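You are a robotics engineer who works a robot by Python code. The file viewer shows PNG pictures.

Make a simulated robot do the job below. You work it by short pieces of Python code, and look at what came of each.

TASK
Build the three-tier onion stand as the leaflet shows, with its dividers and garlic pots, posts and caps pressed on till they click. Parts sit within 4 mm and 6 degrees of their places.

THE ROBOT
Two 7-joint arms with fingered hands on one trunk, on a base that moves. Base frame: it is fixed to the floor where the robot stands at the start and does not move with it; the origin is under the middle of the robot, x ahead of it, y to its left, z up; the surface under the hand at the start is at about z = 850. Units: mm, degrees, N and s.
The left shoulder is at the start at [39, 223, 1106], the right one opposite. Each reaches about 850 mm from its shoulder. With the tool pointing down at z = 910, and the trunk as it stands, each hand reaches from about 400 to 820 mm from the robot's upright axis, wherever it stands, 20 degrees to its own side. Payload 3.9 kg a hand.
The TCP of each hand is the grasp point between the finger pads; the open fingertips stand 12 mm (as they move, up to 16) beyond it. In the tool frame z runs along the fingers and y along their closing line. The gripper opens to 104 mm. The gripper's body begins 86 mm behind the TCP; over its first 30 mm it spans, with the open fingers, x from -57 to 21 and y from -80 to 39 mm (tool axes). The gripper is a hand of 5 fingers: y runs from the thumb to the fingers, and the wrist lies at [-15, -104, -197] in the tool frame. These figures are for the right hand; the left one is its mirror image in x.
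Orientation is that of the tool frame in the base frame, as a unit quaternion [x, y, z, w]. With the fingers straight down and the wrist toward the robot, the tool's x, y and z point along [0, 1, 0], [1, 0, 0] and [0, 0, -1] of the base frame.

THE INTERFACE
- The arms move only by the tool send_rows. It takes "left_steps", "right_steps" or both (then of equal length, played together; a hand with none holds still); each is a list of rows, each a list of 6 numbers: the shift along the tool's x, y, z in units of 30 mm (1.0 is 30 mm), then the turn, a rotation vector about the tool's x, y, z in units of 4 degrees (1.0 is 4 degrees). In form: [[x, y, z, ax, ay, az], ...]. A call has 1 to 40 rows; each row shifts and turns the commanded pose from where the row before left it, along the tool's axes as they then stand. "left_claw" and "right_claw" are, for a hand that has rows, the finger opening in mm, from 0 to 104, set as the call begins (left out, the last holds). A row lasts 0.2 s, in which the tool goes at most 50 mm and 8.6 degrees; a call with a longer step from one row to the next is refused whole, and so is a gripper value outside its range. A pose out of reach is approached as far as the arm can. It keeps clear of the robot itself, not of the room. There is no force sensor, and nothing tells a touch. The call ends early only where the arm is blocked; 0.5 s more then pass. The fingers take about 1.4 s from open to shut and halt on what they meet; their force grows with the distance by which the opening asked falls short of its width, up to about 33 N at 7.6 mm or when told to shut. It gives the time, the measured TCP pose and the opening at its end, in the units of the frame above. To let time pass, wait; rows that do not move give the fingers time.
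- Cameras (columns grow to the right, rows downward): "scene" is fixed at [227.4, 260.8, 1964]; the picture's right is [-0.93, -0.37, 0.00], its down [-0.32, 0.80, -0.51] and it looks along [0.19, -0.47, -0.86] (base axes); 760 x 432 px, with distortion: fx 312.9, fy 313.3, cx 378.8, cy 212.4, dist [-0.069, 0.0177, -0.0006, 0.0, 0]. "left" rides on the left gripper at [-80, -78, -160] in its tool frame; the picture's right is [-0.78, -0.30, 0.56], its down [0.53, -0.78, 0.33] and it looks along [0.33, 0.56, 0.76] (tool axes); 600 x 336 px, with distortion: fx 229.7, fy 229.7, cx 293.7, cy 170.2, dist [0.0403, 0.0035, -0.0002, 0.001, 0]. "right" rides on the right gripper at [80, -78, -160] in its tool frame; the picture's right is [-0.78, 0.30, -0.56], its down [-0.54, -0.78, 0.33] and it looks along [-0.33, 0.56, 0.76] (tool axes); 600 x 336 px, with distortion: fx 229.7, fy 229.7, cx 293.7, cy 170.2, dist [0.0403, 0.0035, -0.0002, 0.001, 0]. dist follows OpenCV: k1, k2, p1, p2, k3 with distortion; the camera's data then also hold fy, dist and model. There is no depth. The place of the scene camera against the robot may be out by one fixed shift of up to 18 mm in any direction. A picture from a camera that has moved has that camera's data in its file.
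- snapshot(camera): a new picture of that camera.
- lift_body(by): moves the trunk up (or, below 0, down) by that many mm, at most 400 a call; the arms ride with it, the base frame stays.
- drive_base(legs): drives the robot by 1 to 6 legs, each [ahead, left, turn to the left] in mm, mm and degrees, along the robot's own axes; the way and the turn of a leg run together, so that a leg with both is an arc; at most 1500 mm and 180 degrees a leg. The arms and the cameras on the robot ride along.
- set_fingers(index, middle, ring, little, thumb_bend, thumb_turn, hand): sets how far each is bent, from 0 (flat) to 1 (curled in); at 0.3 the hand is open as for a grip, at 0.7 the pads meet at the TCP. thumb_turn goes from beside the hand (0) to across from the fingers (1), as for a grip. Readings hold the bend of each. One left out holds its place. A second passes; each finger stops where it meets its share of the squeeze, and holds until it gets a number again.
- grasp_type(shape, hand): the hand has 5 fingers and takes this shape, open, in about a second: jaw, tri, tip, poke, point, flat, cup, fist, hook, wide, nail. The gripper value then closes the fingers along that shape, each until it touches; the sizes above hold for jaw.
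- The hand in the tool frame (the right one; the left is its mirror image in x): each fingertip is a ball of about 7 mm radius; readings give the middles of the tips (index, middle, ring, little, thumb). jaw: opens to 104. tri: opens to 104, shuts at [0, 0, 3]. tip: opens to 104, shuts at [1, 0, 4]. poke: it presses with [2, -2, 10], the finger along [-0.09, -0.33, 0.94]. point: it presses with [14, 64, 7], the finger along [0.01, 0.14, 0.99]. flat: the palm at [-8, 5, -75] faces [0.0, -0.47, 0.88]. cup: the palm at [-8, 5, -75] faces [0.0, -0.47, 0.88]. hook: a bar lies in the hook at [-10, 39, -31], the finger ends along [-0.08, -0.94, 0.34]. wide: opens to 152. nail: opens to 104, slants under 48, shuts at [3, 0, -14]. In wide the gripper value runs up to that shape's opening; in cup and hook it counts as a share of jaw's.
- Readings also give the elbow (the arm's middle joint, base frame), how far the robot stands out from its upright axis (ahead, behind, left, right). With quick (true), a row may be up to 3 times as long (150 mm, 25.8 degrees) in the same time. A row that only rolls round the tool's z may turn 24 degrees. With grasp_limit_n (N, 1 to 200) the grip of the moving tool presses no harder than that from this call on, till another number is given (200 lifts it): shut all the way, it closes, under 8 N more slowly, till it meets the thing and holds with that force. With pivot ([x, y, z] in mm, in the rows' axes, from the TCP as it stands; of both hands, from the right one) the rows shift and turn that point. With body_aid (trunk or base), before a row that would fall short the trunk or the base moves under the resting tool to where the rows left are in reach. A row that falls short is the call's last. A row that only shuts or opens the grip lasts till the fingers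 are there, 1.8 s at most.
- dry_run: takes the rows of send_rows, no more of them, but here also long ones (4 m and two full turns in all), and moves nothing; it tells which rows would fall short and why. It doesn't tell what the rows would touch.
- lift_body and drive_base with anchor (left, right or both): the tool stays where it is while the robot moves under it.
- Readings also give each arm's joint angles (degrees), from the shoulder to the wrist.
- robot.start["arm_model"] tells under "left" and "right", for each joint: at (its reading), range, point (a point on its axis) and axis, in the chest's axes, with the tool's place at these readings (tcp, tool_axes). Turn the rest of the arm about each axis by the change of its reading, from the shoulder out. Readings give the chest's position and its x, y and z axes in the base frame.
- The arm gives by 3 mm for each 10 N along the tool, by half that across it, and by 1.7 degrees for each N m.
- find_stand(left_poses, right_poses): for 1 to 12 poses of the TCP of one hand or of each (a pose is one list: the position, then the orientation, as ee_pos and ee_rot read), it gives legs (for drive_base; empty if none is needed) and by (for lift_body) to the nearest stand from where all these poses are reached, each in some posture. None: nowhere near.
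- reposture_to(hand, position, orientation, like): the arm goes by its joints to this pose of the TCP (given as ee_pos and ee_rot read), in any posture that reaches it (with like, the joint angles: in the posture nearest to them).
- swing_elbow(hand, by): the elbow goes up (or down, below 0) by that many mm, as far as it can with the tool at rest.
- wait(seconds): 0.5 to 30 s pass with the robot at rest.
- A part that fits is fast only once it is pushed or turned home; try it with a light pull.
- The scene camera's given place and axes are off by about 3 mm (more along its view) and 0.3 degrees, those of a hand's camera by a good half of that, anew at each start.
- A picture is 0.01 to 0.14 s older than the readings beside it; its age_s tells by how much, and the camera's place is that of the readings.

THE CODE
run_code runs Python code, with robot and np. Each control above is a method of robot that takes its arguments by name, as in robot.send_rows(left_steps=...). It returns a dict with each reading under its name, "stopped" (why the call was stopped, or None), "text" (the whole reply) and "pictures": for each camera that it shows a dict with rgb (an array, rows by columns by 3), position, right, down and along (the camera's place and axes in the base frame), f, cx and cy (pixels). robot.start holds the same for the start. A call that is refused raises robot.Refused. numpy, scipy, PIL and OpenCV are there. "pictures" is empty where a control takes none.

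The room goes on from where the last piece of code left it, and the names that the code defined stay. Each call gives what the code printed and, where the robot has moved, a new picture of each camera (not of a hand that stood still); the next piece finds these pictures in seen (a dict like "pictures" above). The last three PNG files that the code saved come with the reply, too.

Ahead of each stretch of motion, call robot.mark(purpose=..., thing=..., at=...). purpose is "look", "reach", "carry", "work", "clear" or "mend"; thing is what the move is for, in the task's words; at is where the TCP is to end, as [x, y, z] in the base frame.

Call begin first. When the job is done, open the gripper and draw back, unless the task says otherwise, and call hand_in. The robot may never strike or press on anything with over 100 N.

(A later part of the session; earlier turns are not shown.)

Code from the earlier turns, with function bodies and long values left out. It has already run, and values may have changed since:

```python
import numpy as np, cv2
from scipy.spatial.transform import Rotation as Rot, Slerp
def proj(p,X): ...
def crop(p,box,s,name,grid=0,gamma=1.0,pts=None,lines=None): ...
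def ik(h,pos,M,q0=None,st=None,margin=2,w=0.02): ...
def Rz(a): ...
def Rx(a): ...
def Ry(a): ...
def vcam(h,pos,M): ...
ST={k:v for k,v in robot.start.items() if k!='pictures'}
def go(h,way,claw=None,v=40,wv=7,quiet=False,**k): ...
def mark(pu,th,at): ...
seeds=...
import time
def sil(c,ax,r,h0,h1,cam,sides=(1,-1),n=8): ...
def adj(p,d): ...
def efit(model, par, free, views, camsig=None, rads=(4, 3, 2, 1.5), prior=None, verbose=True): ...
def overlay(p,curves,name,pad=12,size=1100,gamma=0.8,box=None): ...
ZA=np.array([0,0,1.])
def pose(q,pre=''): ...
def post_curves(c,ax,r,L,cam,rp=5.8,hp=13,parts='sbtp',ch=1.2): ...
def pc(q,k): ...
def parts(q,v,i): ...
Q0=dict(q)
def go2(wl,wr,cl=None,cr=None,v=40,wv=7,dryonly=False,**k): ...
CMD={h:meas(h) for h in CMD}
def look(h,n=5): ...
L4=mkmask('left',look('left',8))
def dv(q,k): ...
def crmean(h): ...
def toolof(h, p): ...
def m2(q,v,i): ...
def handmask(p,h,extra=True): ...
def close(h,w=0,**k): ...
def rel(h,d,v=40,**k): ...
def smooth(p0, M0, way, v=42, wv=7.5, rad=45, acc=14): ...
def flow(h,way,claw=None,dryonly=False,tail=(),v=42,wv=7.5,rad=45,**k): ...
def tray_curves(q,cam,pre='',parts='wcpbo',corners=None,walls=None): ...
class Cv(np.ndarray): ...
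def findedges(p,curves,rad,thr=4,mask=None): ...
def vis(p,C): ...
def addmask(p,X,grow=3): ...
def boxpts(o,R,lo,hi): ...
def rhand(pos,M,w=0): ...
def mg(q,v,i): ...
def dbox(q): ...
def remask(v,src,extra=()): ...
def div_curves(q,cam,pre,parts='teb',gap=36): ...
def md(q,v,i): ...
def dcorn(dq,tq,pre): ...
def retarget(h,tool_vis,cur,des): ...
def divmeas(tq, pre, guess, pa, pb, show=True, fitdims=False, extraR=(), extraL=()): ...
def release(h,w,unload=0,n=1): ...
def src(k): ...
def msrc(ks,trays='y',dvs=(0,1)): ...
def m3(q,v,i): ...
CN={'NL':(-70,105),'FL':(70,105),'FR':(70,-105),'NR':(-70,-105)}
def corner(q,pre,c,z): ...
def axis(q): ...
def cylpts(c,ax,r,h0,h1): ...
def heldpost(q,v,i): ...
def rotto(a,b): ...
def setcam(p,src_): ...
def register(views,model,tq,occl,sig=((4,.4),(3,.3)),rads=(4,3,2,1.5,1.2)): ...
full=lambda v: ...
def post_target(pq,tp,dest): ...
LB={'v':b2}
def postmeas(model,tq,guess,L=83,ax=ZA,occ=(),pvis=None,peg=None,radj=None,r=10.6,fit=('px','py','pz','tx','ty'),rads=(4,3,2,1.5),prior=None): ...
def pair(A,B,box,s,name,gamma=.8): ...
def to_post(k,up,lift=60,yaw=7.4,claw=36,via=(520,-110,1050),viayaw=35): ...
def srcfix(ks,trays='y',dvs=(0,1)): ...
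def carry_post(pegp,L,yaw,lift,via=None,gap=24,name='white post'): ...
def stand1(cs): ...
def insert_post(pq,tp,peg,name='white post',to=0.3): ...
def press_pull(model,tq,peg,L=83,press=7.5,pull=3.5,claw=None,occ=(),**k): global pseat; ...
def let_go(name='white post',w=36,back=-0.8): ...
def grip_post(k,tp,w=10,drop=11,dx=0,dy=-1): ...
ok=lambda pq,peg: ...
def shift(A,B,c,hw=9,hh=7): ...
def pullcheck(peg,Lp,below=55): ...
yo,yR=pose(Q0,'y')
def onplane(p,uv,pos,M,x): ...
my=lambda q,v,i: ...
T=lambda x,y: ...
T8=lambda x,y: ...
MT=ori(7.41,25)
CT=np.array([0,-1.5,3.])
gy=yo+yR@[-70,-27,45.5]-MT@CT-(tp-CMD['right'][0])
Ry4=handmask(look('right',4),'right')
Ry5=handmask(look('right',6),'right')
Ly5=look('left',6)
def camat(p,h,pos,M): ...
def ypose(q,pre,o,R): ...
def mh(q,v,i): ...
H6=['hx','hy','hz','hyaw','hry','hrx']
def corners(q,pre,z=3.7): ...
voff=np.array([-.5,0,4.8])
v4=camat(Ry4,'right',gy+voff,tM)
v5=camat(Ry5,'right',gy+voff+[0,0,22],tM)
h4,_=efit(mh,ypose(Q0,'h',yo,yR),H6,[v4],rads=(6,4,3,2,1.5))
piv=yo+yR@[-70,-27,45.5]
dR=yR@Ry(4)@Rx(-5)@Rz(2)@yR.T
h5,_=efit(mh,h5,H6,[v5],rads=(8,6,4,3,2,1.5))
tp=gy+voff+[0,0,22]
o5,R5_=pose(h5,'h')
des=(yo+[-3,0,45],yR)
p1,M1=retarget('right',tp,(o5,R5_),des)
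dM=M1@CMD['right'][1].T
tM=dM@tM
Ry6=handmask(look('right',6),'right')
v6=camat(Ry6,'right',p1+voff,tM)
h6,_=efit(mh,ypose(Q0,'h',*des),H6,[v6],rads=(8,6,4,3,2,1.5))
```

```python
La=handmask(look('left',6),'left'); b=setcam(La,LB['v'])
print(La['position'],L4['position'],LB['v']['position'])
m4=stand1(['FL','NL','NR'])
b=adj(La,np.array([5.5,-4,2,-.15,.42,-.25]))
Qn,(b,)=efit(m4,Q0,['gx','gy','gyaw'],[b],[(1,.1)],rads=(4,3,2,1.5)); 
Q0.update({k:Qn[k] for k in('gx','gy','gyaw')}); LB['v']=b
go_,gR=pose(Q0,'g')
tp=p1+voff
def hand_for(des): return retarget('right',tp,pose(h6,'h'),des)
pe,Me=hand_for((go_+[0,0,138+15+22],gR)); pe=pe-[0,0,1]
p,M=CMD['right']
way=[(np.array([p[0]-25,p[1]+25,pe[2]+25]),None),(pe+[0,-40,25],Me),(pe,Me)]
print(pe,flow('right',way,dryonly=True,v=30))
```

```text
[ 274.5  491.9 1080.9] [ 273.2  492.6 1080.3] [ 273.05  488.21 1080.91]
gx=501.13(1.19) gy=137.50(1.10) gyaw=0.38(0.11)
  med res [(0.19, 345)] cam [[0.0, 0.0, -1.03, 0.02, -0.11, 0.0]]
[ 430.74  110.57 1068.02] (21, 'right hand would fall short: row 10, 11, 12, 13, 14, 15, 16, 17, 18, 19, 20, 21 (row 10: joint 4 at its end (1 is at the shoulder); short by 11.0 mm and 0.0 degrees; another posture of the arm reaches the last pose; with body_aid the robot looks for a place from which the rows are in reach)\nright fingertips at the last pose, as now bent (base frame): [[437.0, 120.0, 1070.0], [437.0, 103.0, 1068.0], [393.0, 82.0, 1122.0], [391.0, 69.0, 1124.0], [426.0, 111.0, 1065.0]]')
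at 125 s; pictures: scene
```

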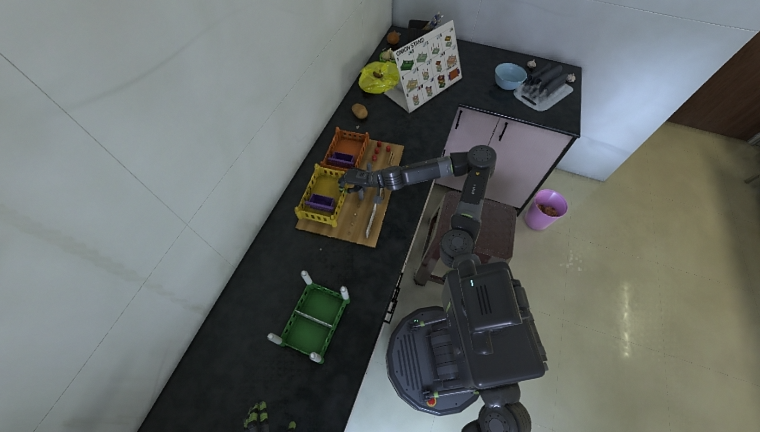

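```python
for via in ([600,-200],[590,0]),([600,-200],[540,70]),([610,-200],[560,110]):
    way=[(np.array([p[0],p[1]+20,pe[2]+20]),None),(np.array([*via[1],pe[2]+20]),Me),(pe+[10,0,18],Me),(pe,Me)]
    print(via,flow('right',way,dryonly=True,v=32))
for q0 in seeds['right'][:4]: print(ik('right',pe,Me,q0), ik('right',pe-[0,0,40],Me,q0))
```

```text
([600, -200], [590, 0]) (22, 'every row is in reach\nright fingertips at the last pose, as now bent (base frame): [[438.0, 120.0, 1070.0], [438.0, 103.0, 1068.0], [394.0, 81.0, 1122.0], [392.0, 69.0, 1124.0], [427.0, 111.0, 1065.0]]')
([600, -200], [540, 70]) (22, 'every row is in reach\nright fingertips at the last pose, as now bent (base frame): [[437.0, 120.0, 1070.0], [437.0, 103.0, 1068.0], [394.0, 82.0, 1122.0], [392.0, 69.0, 1124.0], [427.0, 111.0, 1065.0]]')
([610, -200], [560, 110]) (23, 'every row is in reach\nright fingertips at the last pose, as now bent (base frame): [[437.0, 120.0, 1070.0], [437.0, 103.0, 1068.0], [394.0, 82.0, 1122.0], [391.0, 69.0, 1124.0], [427.0, 111.0, 1065.0]]')
(array([ -56.52,  145.  ,   85.39,  138.04,   56.96, -113.  ,  122.88]), 32.687454841338294) (array([ -62.22,  145.  ,   82.04,  139.95,   50.44, -113.  ,  125.71]), 35.3066999350906)
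(array([ 133.19,   22.59, -105.03,  133.56,   65.79, -113.  ,  134.56]), 0.044694733436084835) (array([ 129.24,   20.22, -109.84,  135.29,   61.82, -113.  ,  140.72]), 0.048928347093100615)
(array([ 133.2 ,   22.59, -105.03,  133.56,   65.8 , -113.  ,  134.56]), 0.03527938704598046) (array([ 129.24,   20.22, -109.85,  135.29,   61.82, -113.  ,  140.73]), 0.03869784947469172)
(array([ 133.19,   22.59, -105.03,  133.56,   65.79, -113.  ,  134.55]), 0.052150810281157756) (array([ 129.24,   20.22, -109.84,  135.29,   61.82, -113.  ,  140.72]), 0.05684746972054511)
at 125 s; pictures: scene
```

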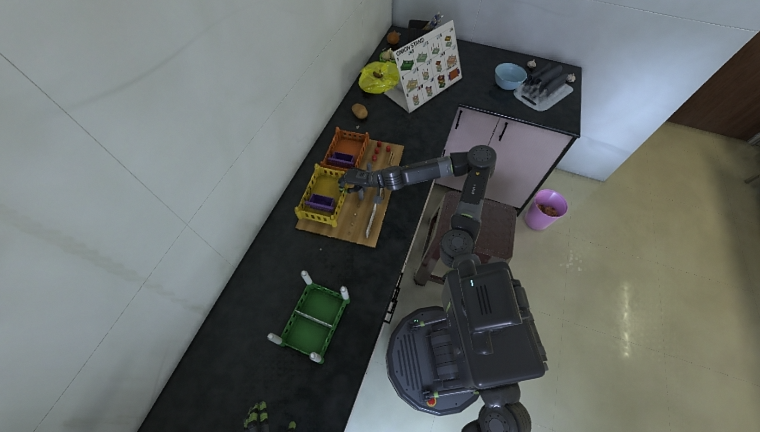

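```python
way=[(np.array([p[0],p[1]+20,pe[2]+20]),None),(np.array([575,30,pe[2]+20]),Me),(pe+[12,-4,16],Me),(pe,Me)]
n,t=flow('right',way,dryonly=True,v=32,tail=[(pe-[3,0,20],Rz(-2)@Ry(-2)@Me),(pe-[3,0,45],Rz(-2)@Ry(-2)@Me)]); print(n,t)
if t.startswith('every'):
    mark('carry','yellow tray',pe)
    tM=Me@CMD['right'][1].T@tM
    flow('right',way,v=32,rad=60); print(ST['right_fingertips'])
    Rt1=handmask(look('right',6),'right'); Lt1=handmask(look('left',6),'left')
    hq=ypose(Q0,'h',go_+[0,0,174],gR)
    a=camat(Rt1,'right',pe+voff+[0,0,1],tM); b=setcam(Lt1,LB['v'])
    overlay(a,vis(a,mh(hq,a,0)+m4(Q0,a,0)),'a.png',box=(40,40,400,336),size=1300)
    overlay(b,vis(b,mh(hq,b,0)+m4(Q0,b,0)),'b.png',size=1300)
```

```text
24 every row is in reach
right fingertips at the last pose, as now bent (base frame): [[435.0, 119.0, 1025.0], [434.0, 103.0, 1023.0], [388.0, 83.0, 1076.0], [386.0, 71.0, 1078.0], [424.0, 111.0, 1020.0]]
right pos [ 433.1  111.8 1069.7] err [2.36 1.23 1.68] rot err [-0.07  0.27  0.19] w 0.1 q [132, 23, -104, 133, 66, -114, 134]
t 129.9 stopped: None
[[8.4, 4.2, 4.3], [-8.9, 5.3, 2.8], [-25.3, -5.4, -66.4], [-36.9, -4.8, -69.6], [-1.0, -5.9, 2.5]]
at 130 s; pictures: scene, right, a.png, b.png
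```

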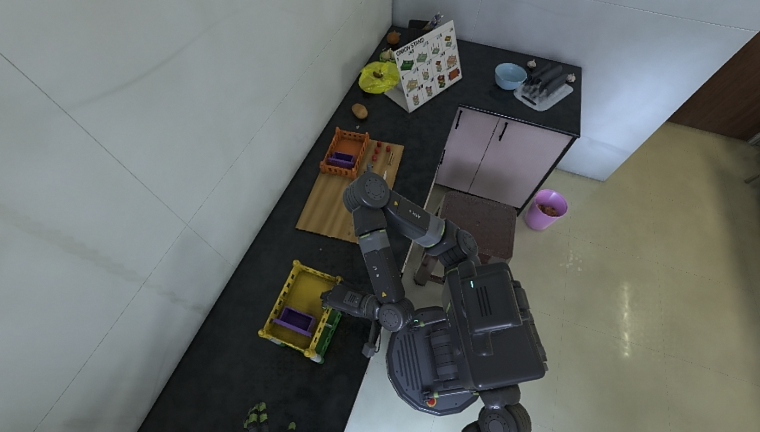

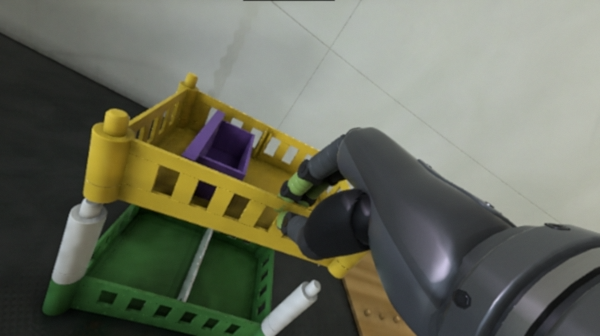

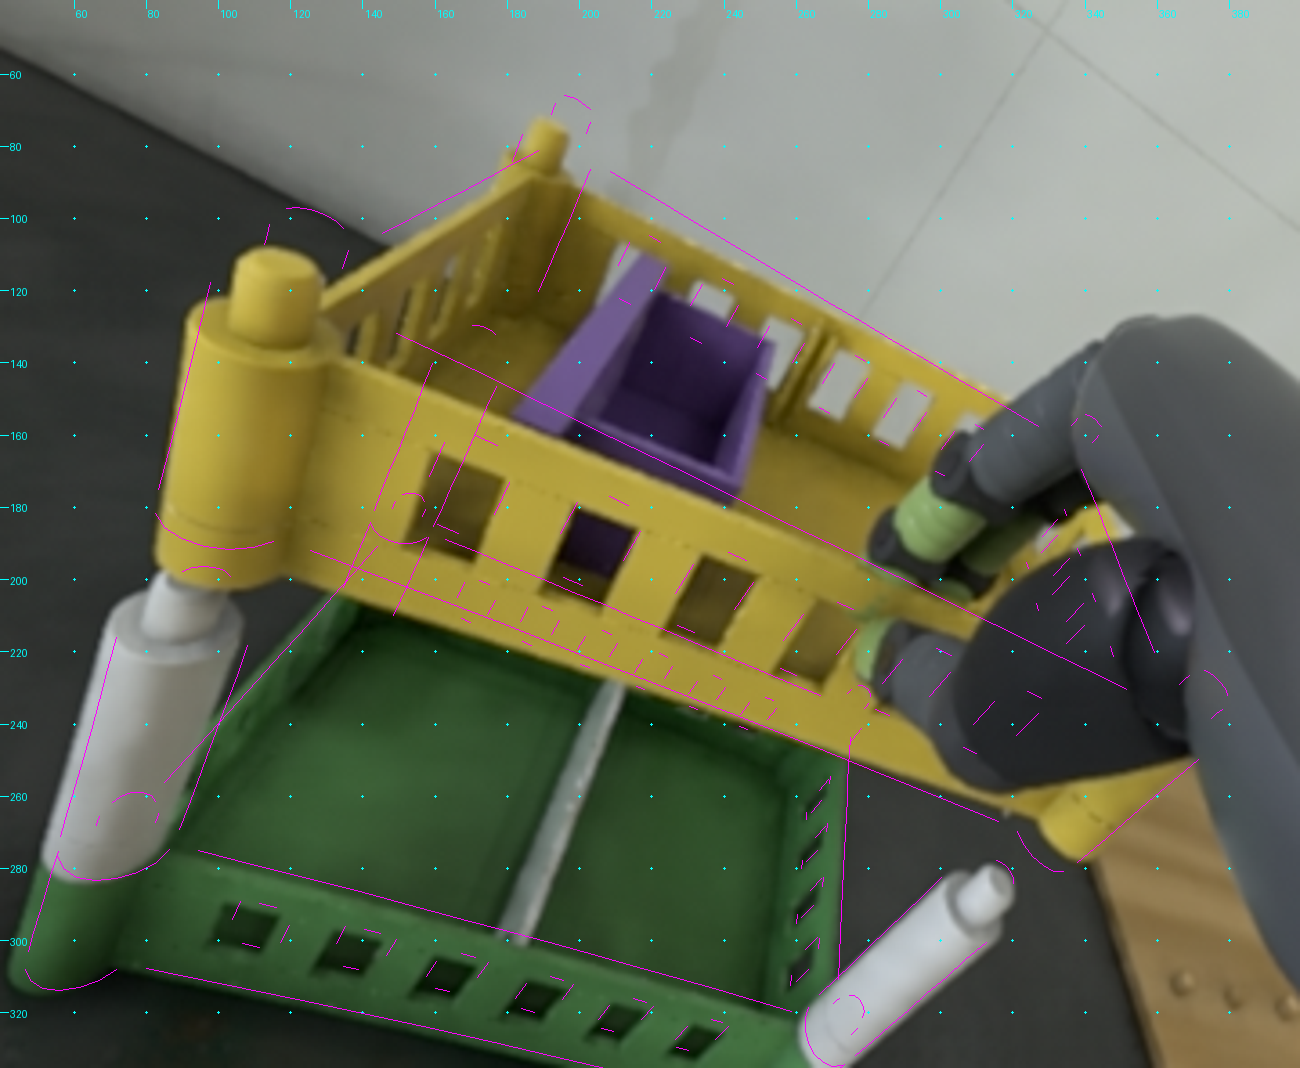

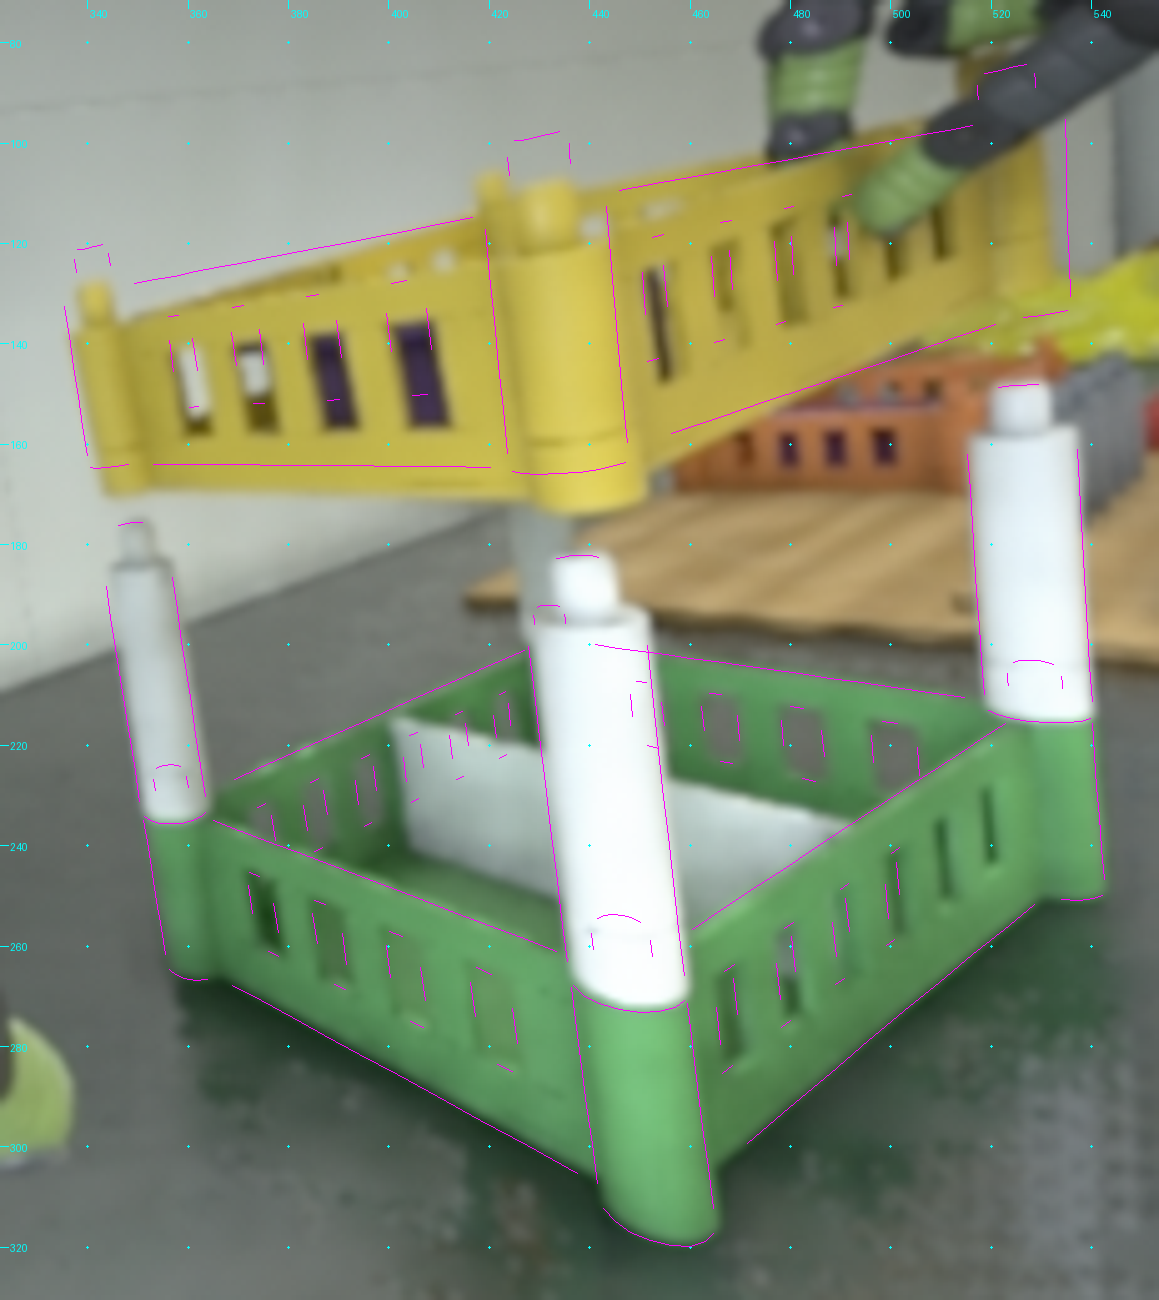

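```python
def traybox(q,pre): return np.vstack([boxpts(*pose(q,pre),(-79,-114,3),(79,114,59)),boxpts(*pose(q,pre),(-75,-110,59),(75,110,73))])
def mlow(cs):
    def m(q,v,i):
        C=tray_curves(q,v['position'],'g','wcpbof'.replace('p',''))
        for c in cs[i]: C+=post_curves(corner(q,'g',c,58.7),ZA,10.6,83,v['position'],hp=15,rp=5.6,parts='sbp')+sil(corner(q,'g',c,58.7),ZA,5.6,86,94,v['position'],n=3)
        return C
    return m
def trayfit(Rv,Lv,hq,low,a0,rads=(6,4,3,2,1.5),occL=(),name='m.png'):
    a=setcam(Rv,a0); b=setcam(Lv,LB['v'])
    tp,tM=toolof('right',a)
    hq,_=efit(mh,hq,H6,[a,addmask(addmask(b,rhand(tp,tM)[0]),rhand(tp,tM)[1])],rads=rads,verbose=False)
    a2,b2=register([a,b],low,Q0,[[traybox(hq,'h')],[traybox(hq,'h')]+list(occL)],rads=(5,4,3,2,1.5,1.2))
    tp,tM=toolof('right',a2); b3=b2
    for X in rhand(tp,tM): b3=addmask(b3,X)
    hq,_=efit(mh,hq,H6,[a2,b3],rads=(4,3,2,1.5,1.2))
    LB['v']=b2; LB['r']=a2
    print('vis-cmd',tp-CMD['right'][0])
    overlay(a2,vis(a2,mh(hq,a2,0)+low(Q0,a2,0)),'a.png',box=(40,40,400,336),size=1100)
    overlay(b2,vis(b2,mh(hq,b2,0)+low(Q0,b2,1)),'b.png',size=1100)
    return hq,tp,tM
def relcorn(hq,ref):
    o,R=ref; return (corners(hq,'h')-(np.array([(*CN[c],3.7) for c in CN])@R.T+o))@R
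piv=go_+gR@[-70,-27,174+45.5]; dR=gR@Ry(.7)@Rx(-4)@Rz(.5)@gR.T
hq=ypose(Q0,'h',piv+dR@(go_+[0,0,174]-piv),dR@gR)
low1=mlow([['NL','NR'],['FL','NL','NR']])
hq,tp,tM=trayfit(Rt1,Lt1,hq,low1,adj(a,np.array([1.5,1,0,0,0,0.])))
seat=(go_+[0,0,138],gR); print(relcorn(hq,seat))
```

```text
med res [(0.22, 183), (0.22, 334)] cam [[0.53, -1.77, -1.19, -0.36, -0.08, 0.31], [-0.14, 2.15, -0.49, -0.09, 0.02, -0.0]]
hx=502.91(0.12) hy=134.86(0.08) hz=1022.98(0.11) hyaw=1.42(0.05) hry=0.44(0.07) hrx=-4.20(0.07)
  med res [(0.34, 140), (0.44, 176)] cam []
vis-cmd [ 2.07 -0.64  5.25]
[[-0.16 -3.94 26.31]
 [-0.18 -1.41 25.23]
 [ 3.73 -0.81 40.63]
 [ 3.75 -3.34 41.71]]
at 130 s; pictures: a.png, b.png
```

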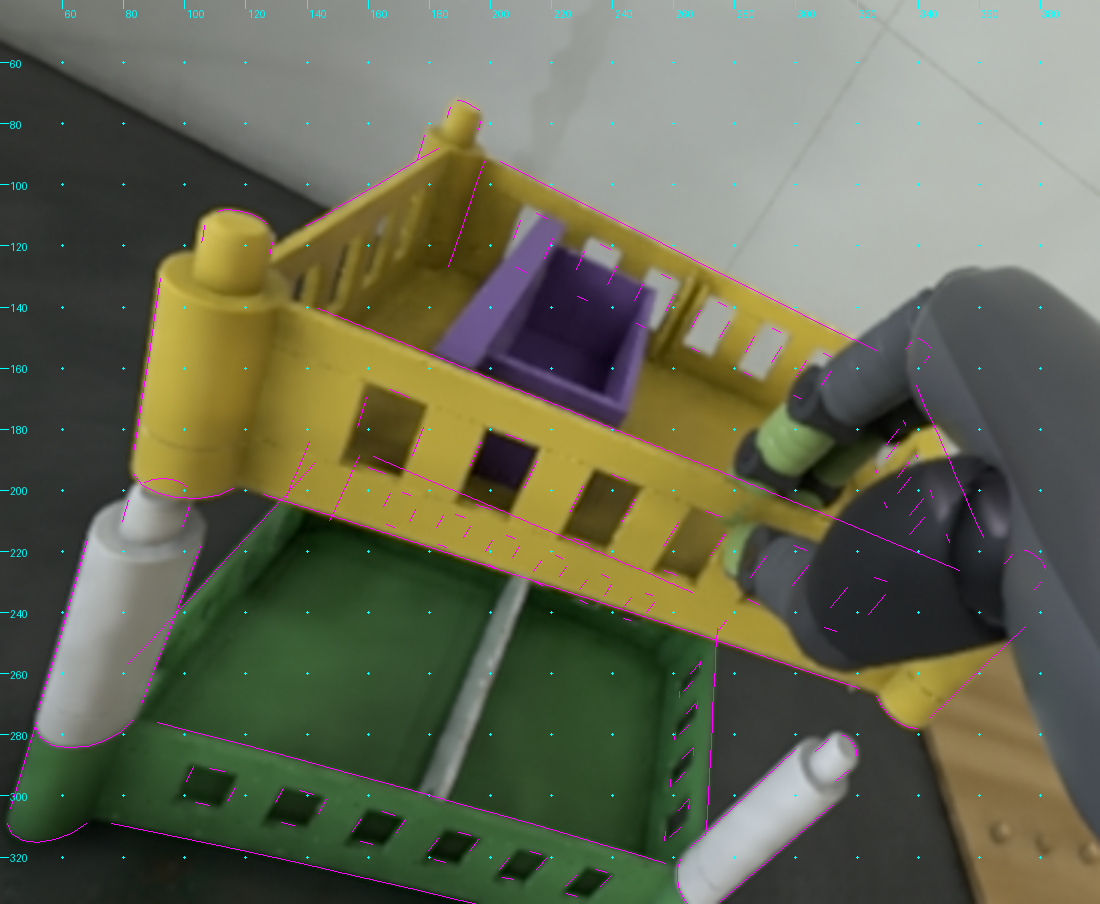

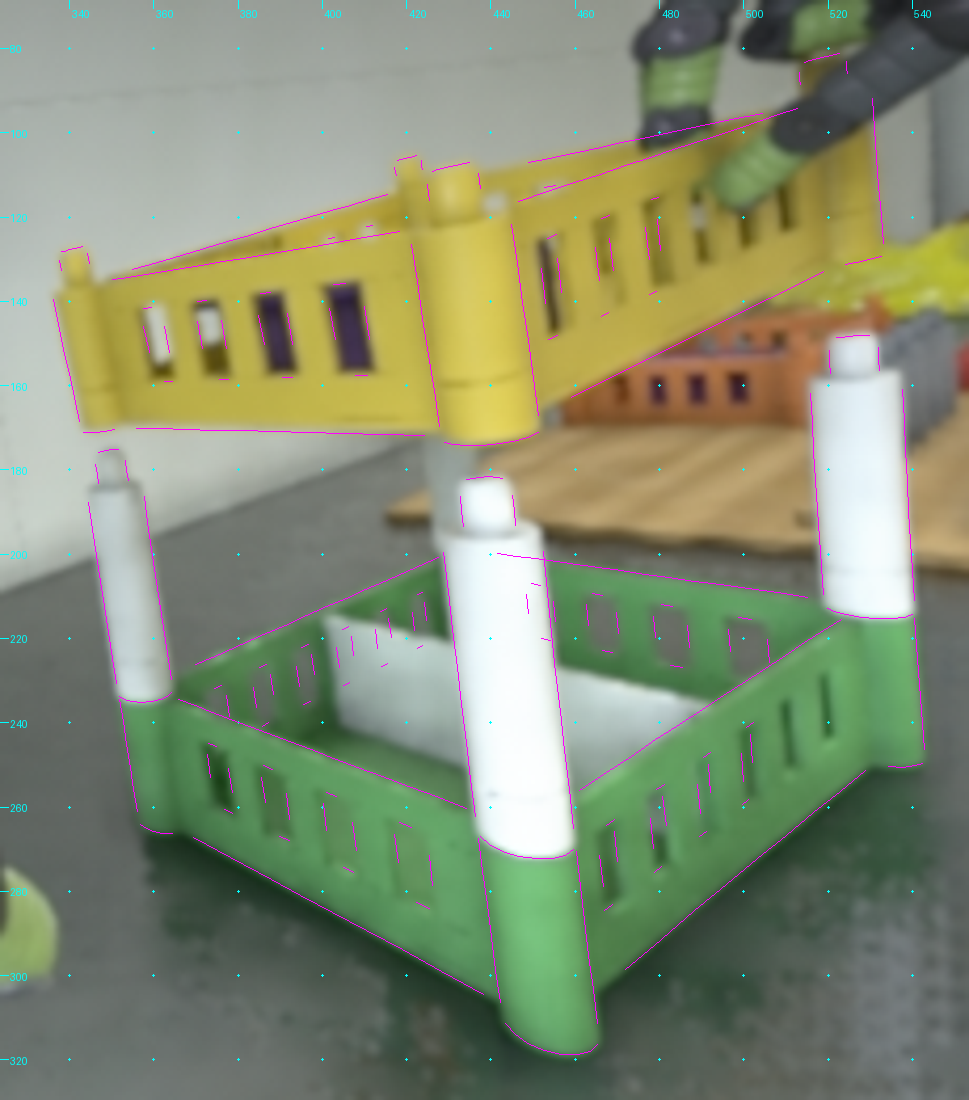

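```python
def flag(C,v,m):
    out=[]
    for S in C:
        uv=np.round(proj(v,np.asarray(S))).astype(int); u=np.clip(uv[:,0],0,599); w=np.clip(uv[:,1],0,335)
        out.append(Cv(np.asarray(S),getattr(S,'bad',np.zeros(len(S),bool))|(m[w,u]>0)))
    return out
def joint(hq,views,low,extra=(),occH=((),()),sig=((4,.4),(3,.3)),rads=(2.5,2,1.5,1.2)):
    tp,tM=toolof('right',views[0]); ml=[];mhh=[]
    for i,v in enumerate(views):
        z=dict(v,mask=None); a=addmask(z,traybox(hq,'h'),2); b=dict(z,mask=np.zeros((336,600),np.uint8))
        for X in list(occH[i])+(rhand(tp,tM) if i==1 else []): b=addmask(b,X)
        ml.append(a['mask']); mhh.append(b['mask'])
    cache={}
    def m(q,v,i):
        A=low(q,v,i); B=mh(q,v,i)
        return flag(A,views[i],ml[i])+flag(B,views[i],mhh[i]) if cache.get('e') else A+B
    global findedges
    fe=findedges
    def fe2(p,curves,rad,thr=4,mask=None):
        i=0 if p['rgb'] is views[0]['rgb'] else 1
        n=len(low(hq,p,i)); return fe(p,flag(curves[:n],p,ml[i])+flag(curves[n:],p,mhh[i]),rad,thr,mask)
    findedges=fe2
    try: q,vs=efit(m,hq,H6+list(extra),views,list(sig),rads=rads)
    finally: findedges=fe
    return q,vs
t0=time.time()
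hj,vs_=joint(hq,[LB['r'],LB['v']],low1); print(relcorn(hj,seat),time.time()-t0)
hj2,vs2_=joint(hq,[LB['r'],LB['v']],low1,extra=['a','b','hw','zb','zc','hp','w0','w1','wp','wo']); print(relcorn(hj2,seat))
```

```text
hx=502.90(0.15) hy=134.65(0.13) hz=1023.30(0.15) hyaw=1.36(0.06) hry=0.53(0.09) hrx=-4.26(0.07)
  med res [(0.24, 326), (0.23, 506)] cam [[0.59, -0.22, 0.75, 0.07, 0.14, -0.03], [-0.54, 0.47, -1.0, -0.11, -0.13, 0.01]]
[[-0.07 -4.09 26.64]
 [-0.1  -1.69 25.34]
 [ 3.64 -1.08 40.95]
 [ 3.67 -3.48 42.25]] 24.083109378814697
hx=502.76(0.18) hy=134.71(0.14) hz=1023.51(0.17) hyaw=1.37(0.06) hry=0.57(0.09) hrx=-4.21(0.07) a=69.91(0.09) b=104.86(0.10) hw=58.09(0.18) zb=3.32(0.22) zc=3.40(0.21) hp=71.71(0.23) w0=20.13(0.21) w1=47.25(0.19) wp=27.47(0.05) wo=1.65(0.08)
  med res [(0.15, 327), (0.23, 510)] cam [[0.77, 0.38, 0.37, -0.01, 0.19, -0.1], [-0.45, 0.39, -0.73, -0.04, -0.07, 0.01]]
[[-0.22 -4.03 27.  ]
 [-0.25 -1.61 25.6 ]
 [ 3.52 -1.01 41.01]
 [ 3.55 -3.43 42.41]]
at 130 s; pictures: none, as the robot has not moved
```

```python
GEO=['hw','zb','zc','hp','w0','w1','wp','wo']
Q0.update({k:hj2[k] for k in GEO}); Q0.update(a=70,b=105); hq=dict(hj2,a=70,b=105)
LB['r'],LB['v']=vs2_; tp,tM=toolof('right',LB['r'])
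def traymove(des,v=4,wv=1.2,down=0,vd=3.5):
    global tM,tp
    p1,M1=retarget('right',tp,pose(hq,'h'),des); p0,M0=CMD['right']
    W=[(a,b,50) for a,b in smooth(p0,M0,[(p1,M1)],v=v,wv=wv,acc=v/2)]
    if down: W.append((p1-[0,0,down],M1,vd))
    go('right',W,wv=8.5); print(ST['right_fingertips'])
    tp=tp+CMD['right'][0]-p0; tM=M1@M0.T@tM
def traylook(des,low,ref,**k):
    global hq,tp,tM
    Rv=handmask(look('right',4),'right'); Lv=handmask(look('left',4),'left')
    hq,tp,tM=trayfit(Rv,Lv,ypose(Q0,'h',*des),low,vcam('right',tp,tM),**k)
    print(relcorn(hq,ref))
des=(seat[0]+[0,0,19.5],gR)
mark('carry','yellow tray',CMD['right'][0]-[0,0,15])
traymove(des); traylook(des,low1,seat)
```

```text
right pos [ 427.9  111.9 1051.9] err [-0.32  0.88  0.91] rot err [-0.27  0.25 -0.01] w 0.1 q [140, 19, -114, 135, 68, -105, 146]
t 131.5 stopped: None
[[8.4, 4.2, 4.3], [-8.9, 5.3, 2.8], [-25.3, -5.4, -66.4], [-36.9, -4.8, -69.6], [-0.7, -7.1, 1.5]]

  med res [(0.11, 166), (0.23, 310)] cam [[-1.2, 0.55, 0.32, -0.12, 0.08, -0.03], [-0.28, 0.2, -0.16, -0.01, 0.04, -0.02]]
hx=500.05(0.12) hy=136.31(0.08) hz=1009.14(0.09) hyaw=-0.61(0.05) hry=-0.09(0.06) hrx=-0.29(0.06)
  med res [(0.21, 138), (0.23, 167)] cam []
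vis-cmd [ 0.97 -0.3   5.41]
[[ 0.74  0.03 19.01]
 [ 0.72 -2.39 19.23]
 [-2.92 -2.35 20.28]
 [-2.89  0.07 20.06]]
at 132 s; pictures: scene, right, a.png, b.png
```

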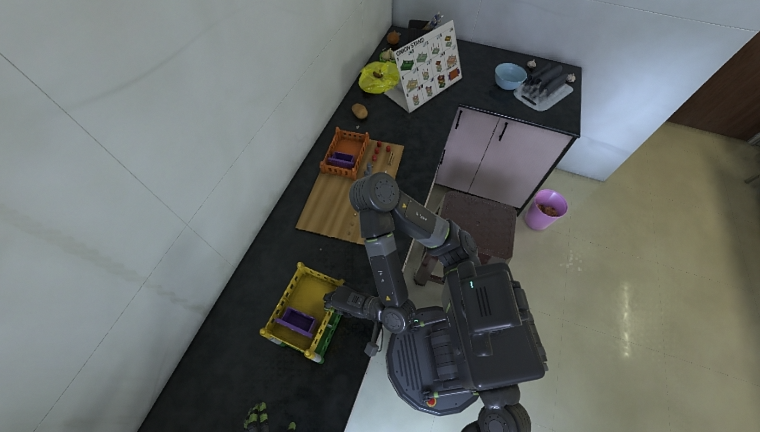

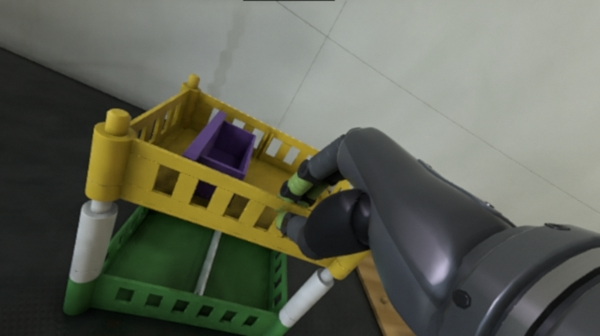

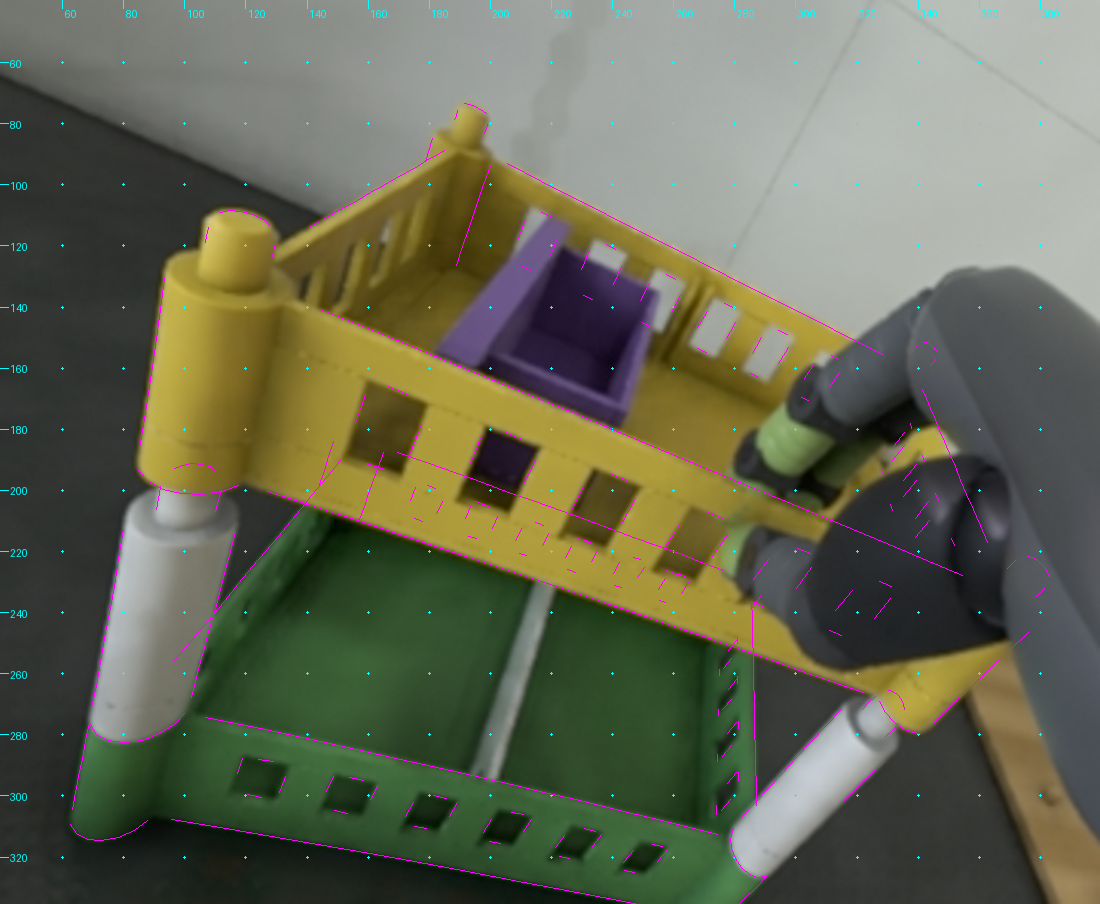

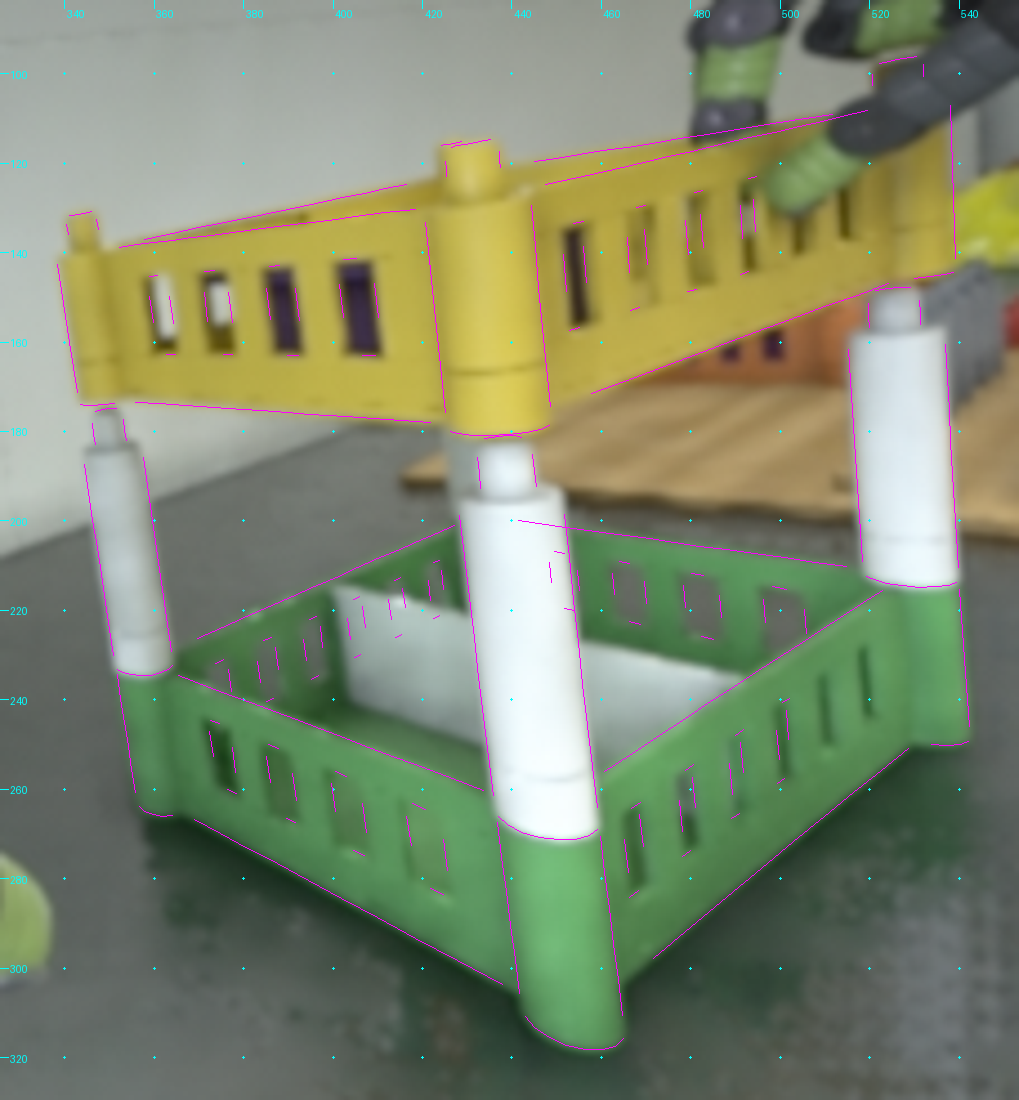

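```python
des=(seat[0]+[0,0,17],gR)
traymove(des,v=3,wv=.8); traylook(des,low1,seat)
```

```text
right pos [ 429.9  113.  1050.9] err [0.07 2.25 2.58] rot err [-0.07  0.23 -0.28] w 0.1 q [143, 18, -116, 136, 69, -102, 147]
t 132.5 stopped: None
[[8.4, 4.2, 4.3], [-8.9, 5.3, 2.8], [-25.3, -5.4, -66.4], [-36.9, -4.8, -69.6], [-0.7, -7.1, 1.5]]

  med res [(0.11, 168), (0.23, 310)] cam [[0.7, 1.31, 0.81, 0.11, 0.0, -0.33], [0.29, 0.05, 0.36, 0.0, -0.01, 0.01]]
hx=501.94(0.11) hy=137.86(0.08) hz=1007.31(0.09) hyaw=-0.04(0.05) hry=-0.20(0.06) hrx=0.04(0.06)
  med res [(0.22, 141), (0.22, 168)] cam []
vis-cmd [1.31 0.39 6.1 ]
[[ 1.57  0.87 17.64]
 [ 1.57 -0.16 18.13]
 [ 0.03 -0.15 17.99]
 [ 0.04  0.87 17.5 ]]
at 132 s; pictures: scene, a.png, b.png
```

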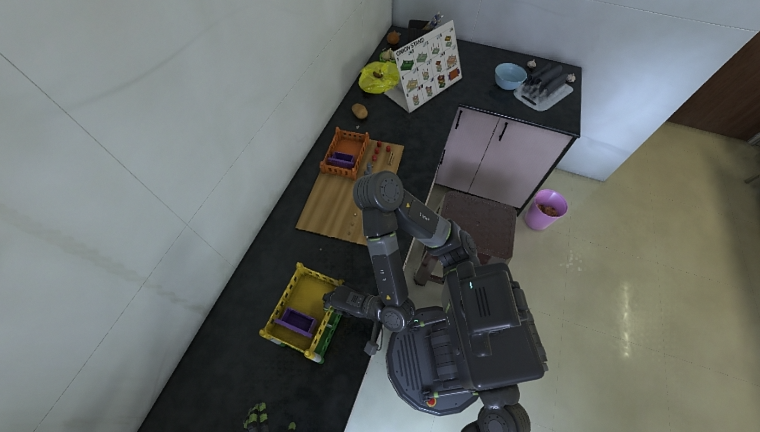

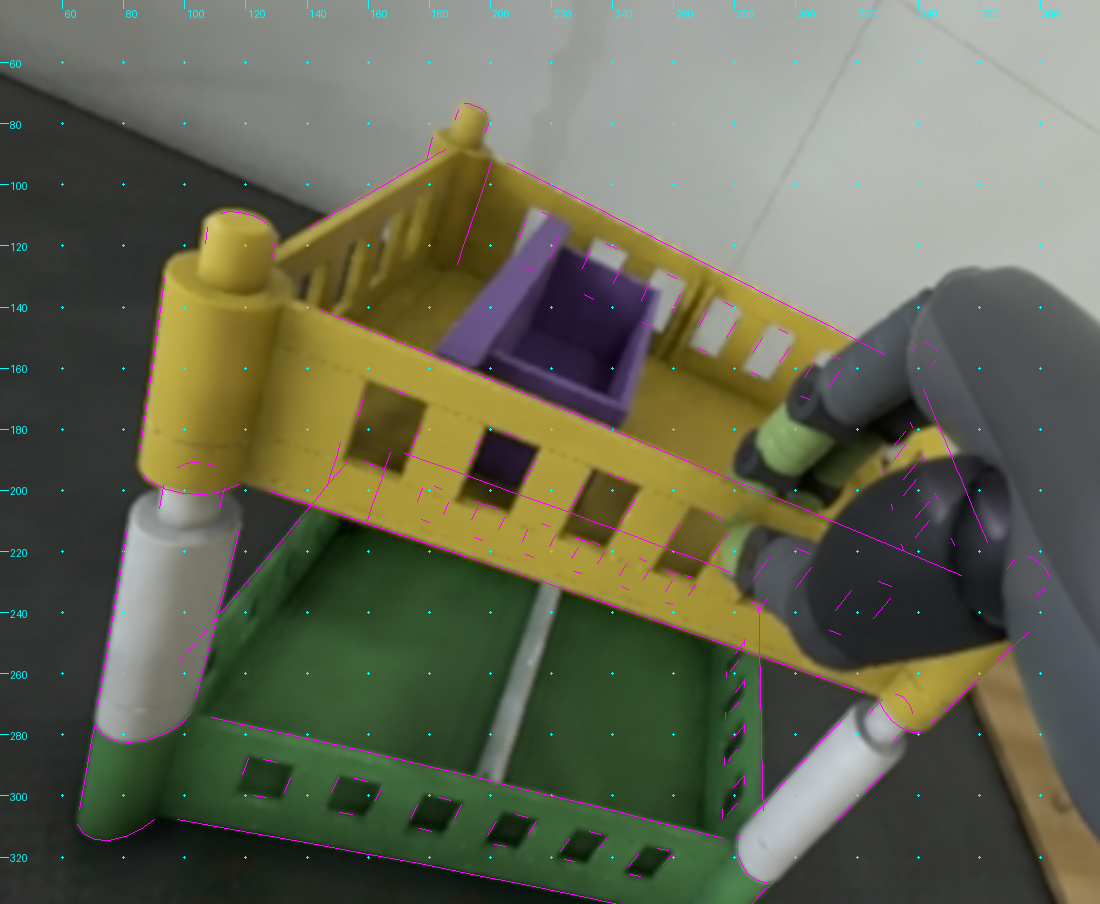

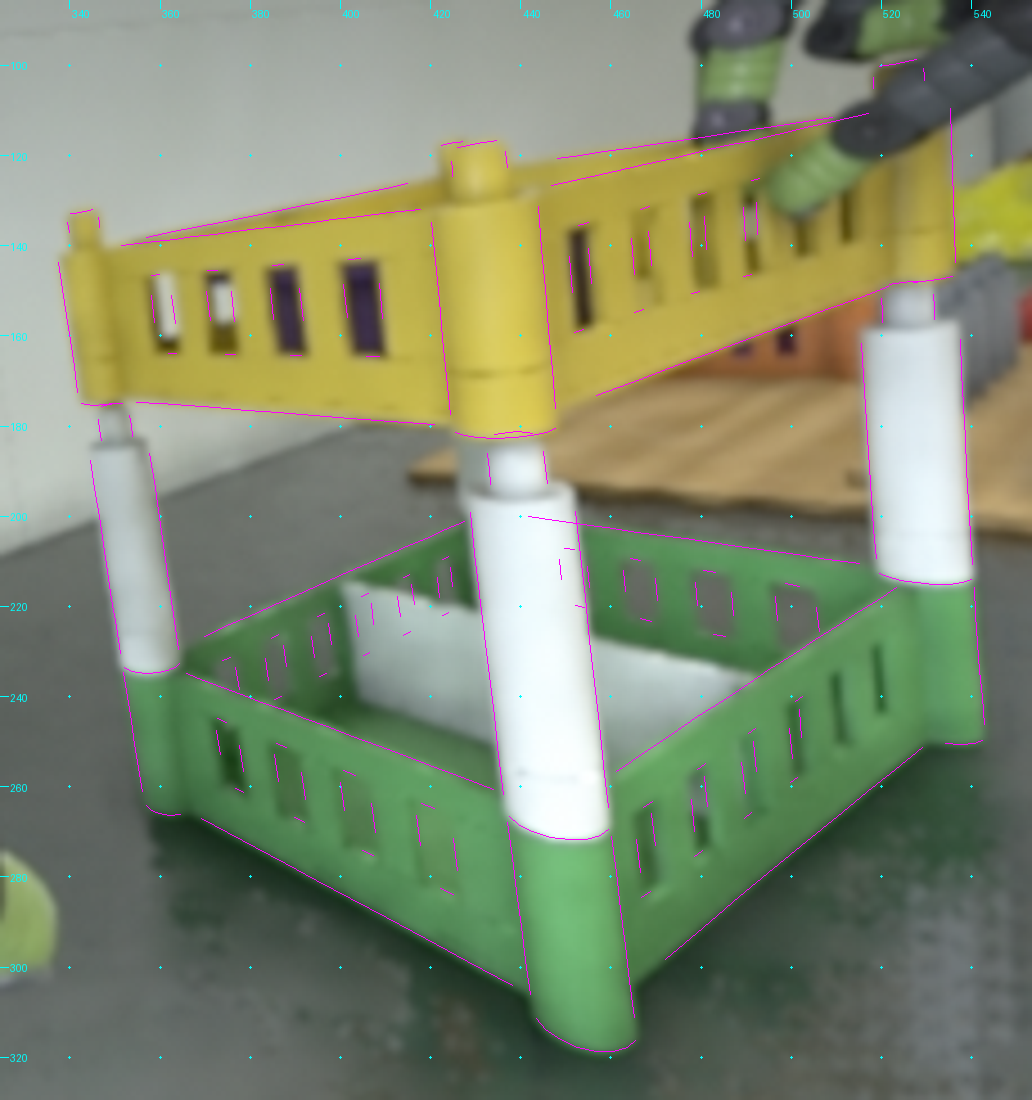

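```python
mark('work','yellow tray',CMD['right'][0]-[0,0,17])
traymove((seat[0]+[0,0,15.5],gR),v=3,wv=.8,down=14.5,vd=3); traylook((seat[0]+[0,0,1.5],gR),low1,seat)
```

```text
right pos [ 428.9  111.5 1034.7] err [-0.48  1.6   2.92] rot err [-0.08 -0.09 -0.21] w 0.1 q [141, 17, -118, 137, 66, -102, 149]
t 134.0 stopped: None
[[8.4, 4.2, 4.3], [-8.7, 4.5, 4.6], [-25.3, -5.4, -66.4], [-36.9, -4.8, -69.6], [0.4, -7.3, 1.7]]

  med res [(0.11, 157), (0.24, 296)] cam [[-0.31, -0.35, 0.08, 0.01, -0.26, 0.1], [-0.23, 0.1, -0.08, -0.0, -0.04, -0.0]]
hx=501.25(0.11) hy=137.22(0.07) hz=991.32(0.08) hyaw=0.25(0.05) hry=0.19(0.06) hrx=0.02(0.05)
  med res [(0.21, 143), (0.23, 185)] cam []
vis-cmd [1.63 0.32 6.84]
[[ 0.37 -0.13  2.09]
 [ 0.37 -0.44  1.61]
 [-0.1  -0.44  1.55]
 [-0.1  -0.13  2.02]]
at 134 s; pictures: scene, right, a.png, b.png
```

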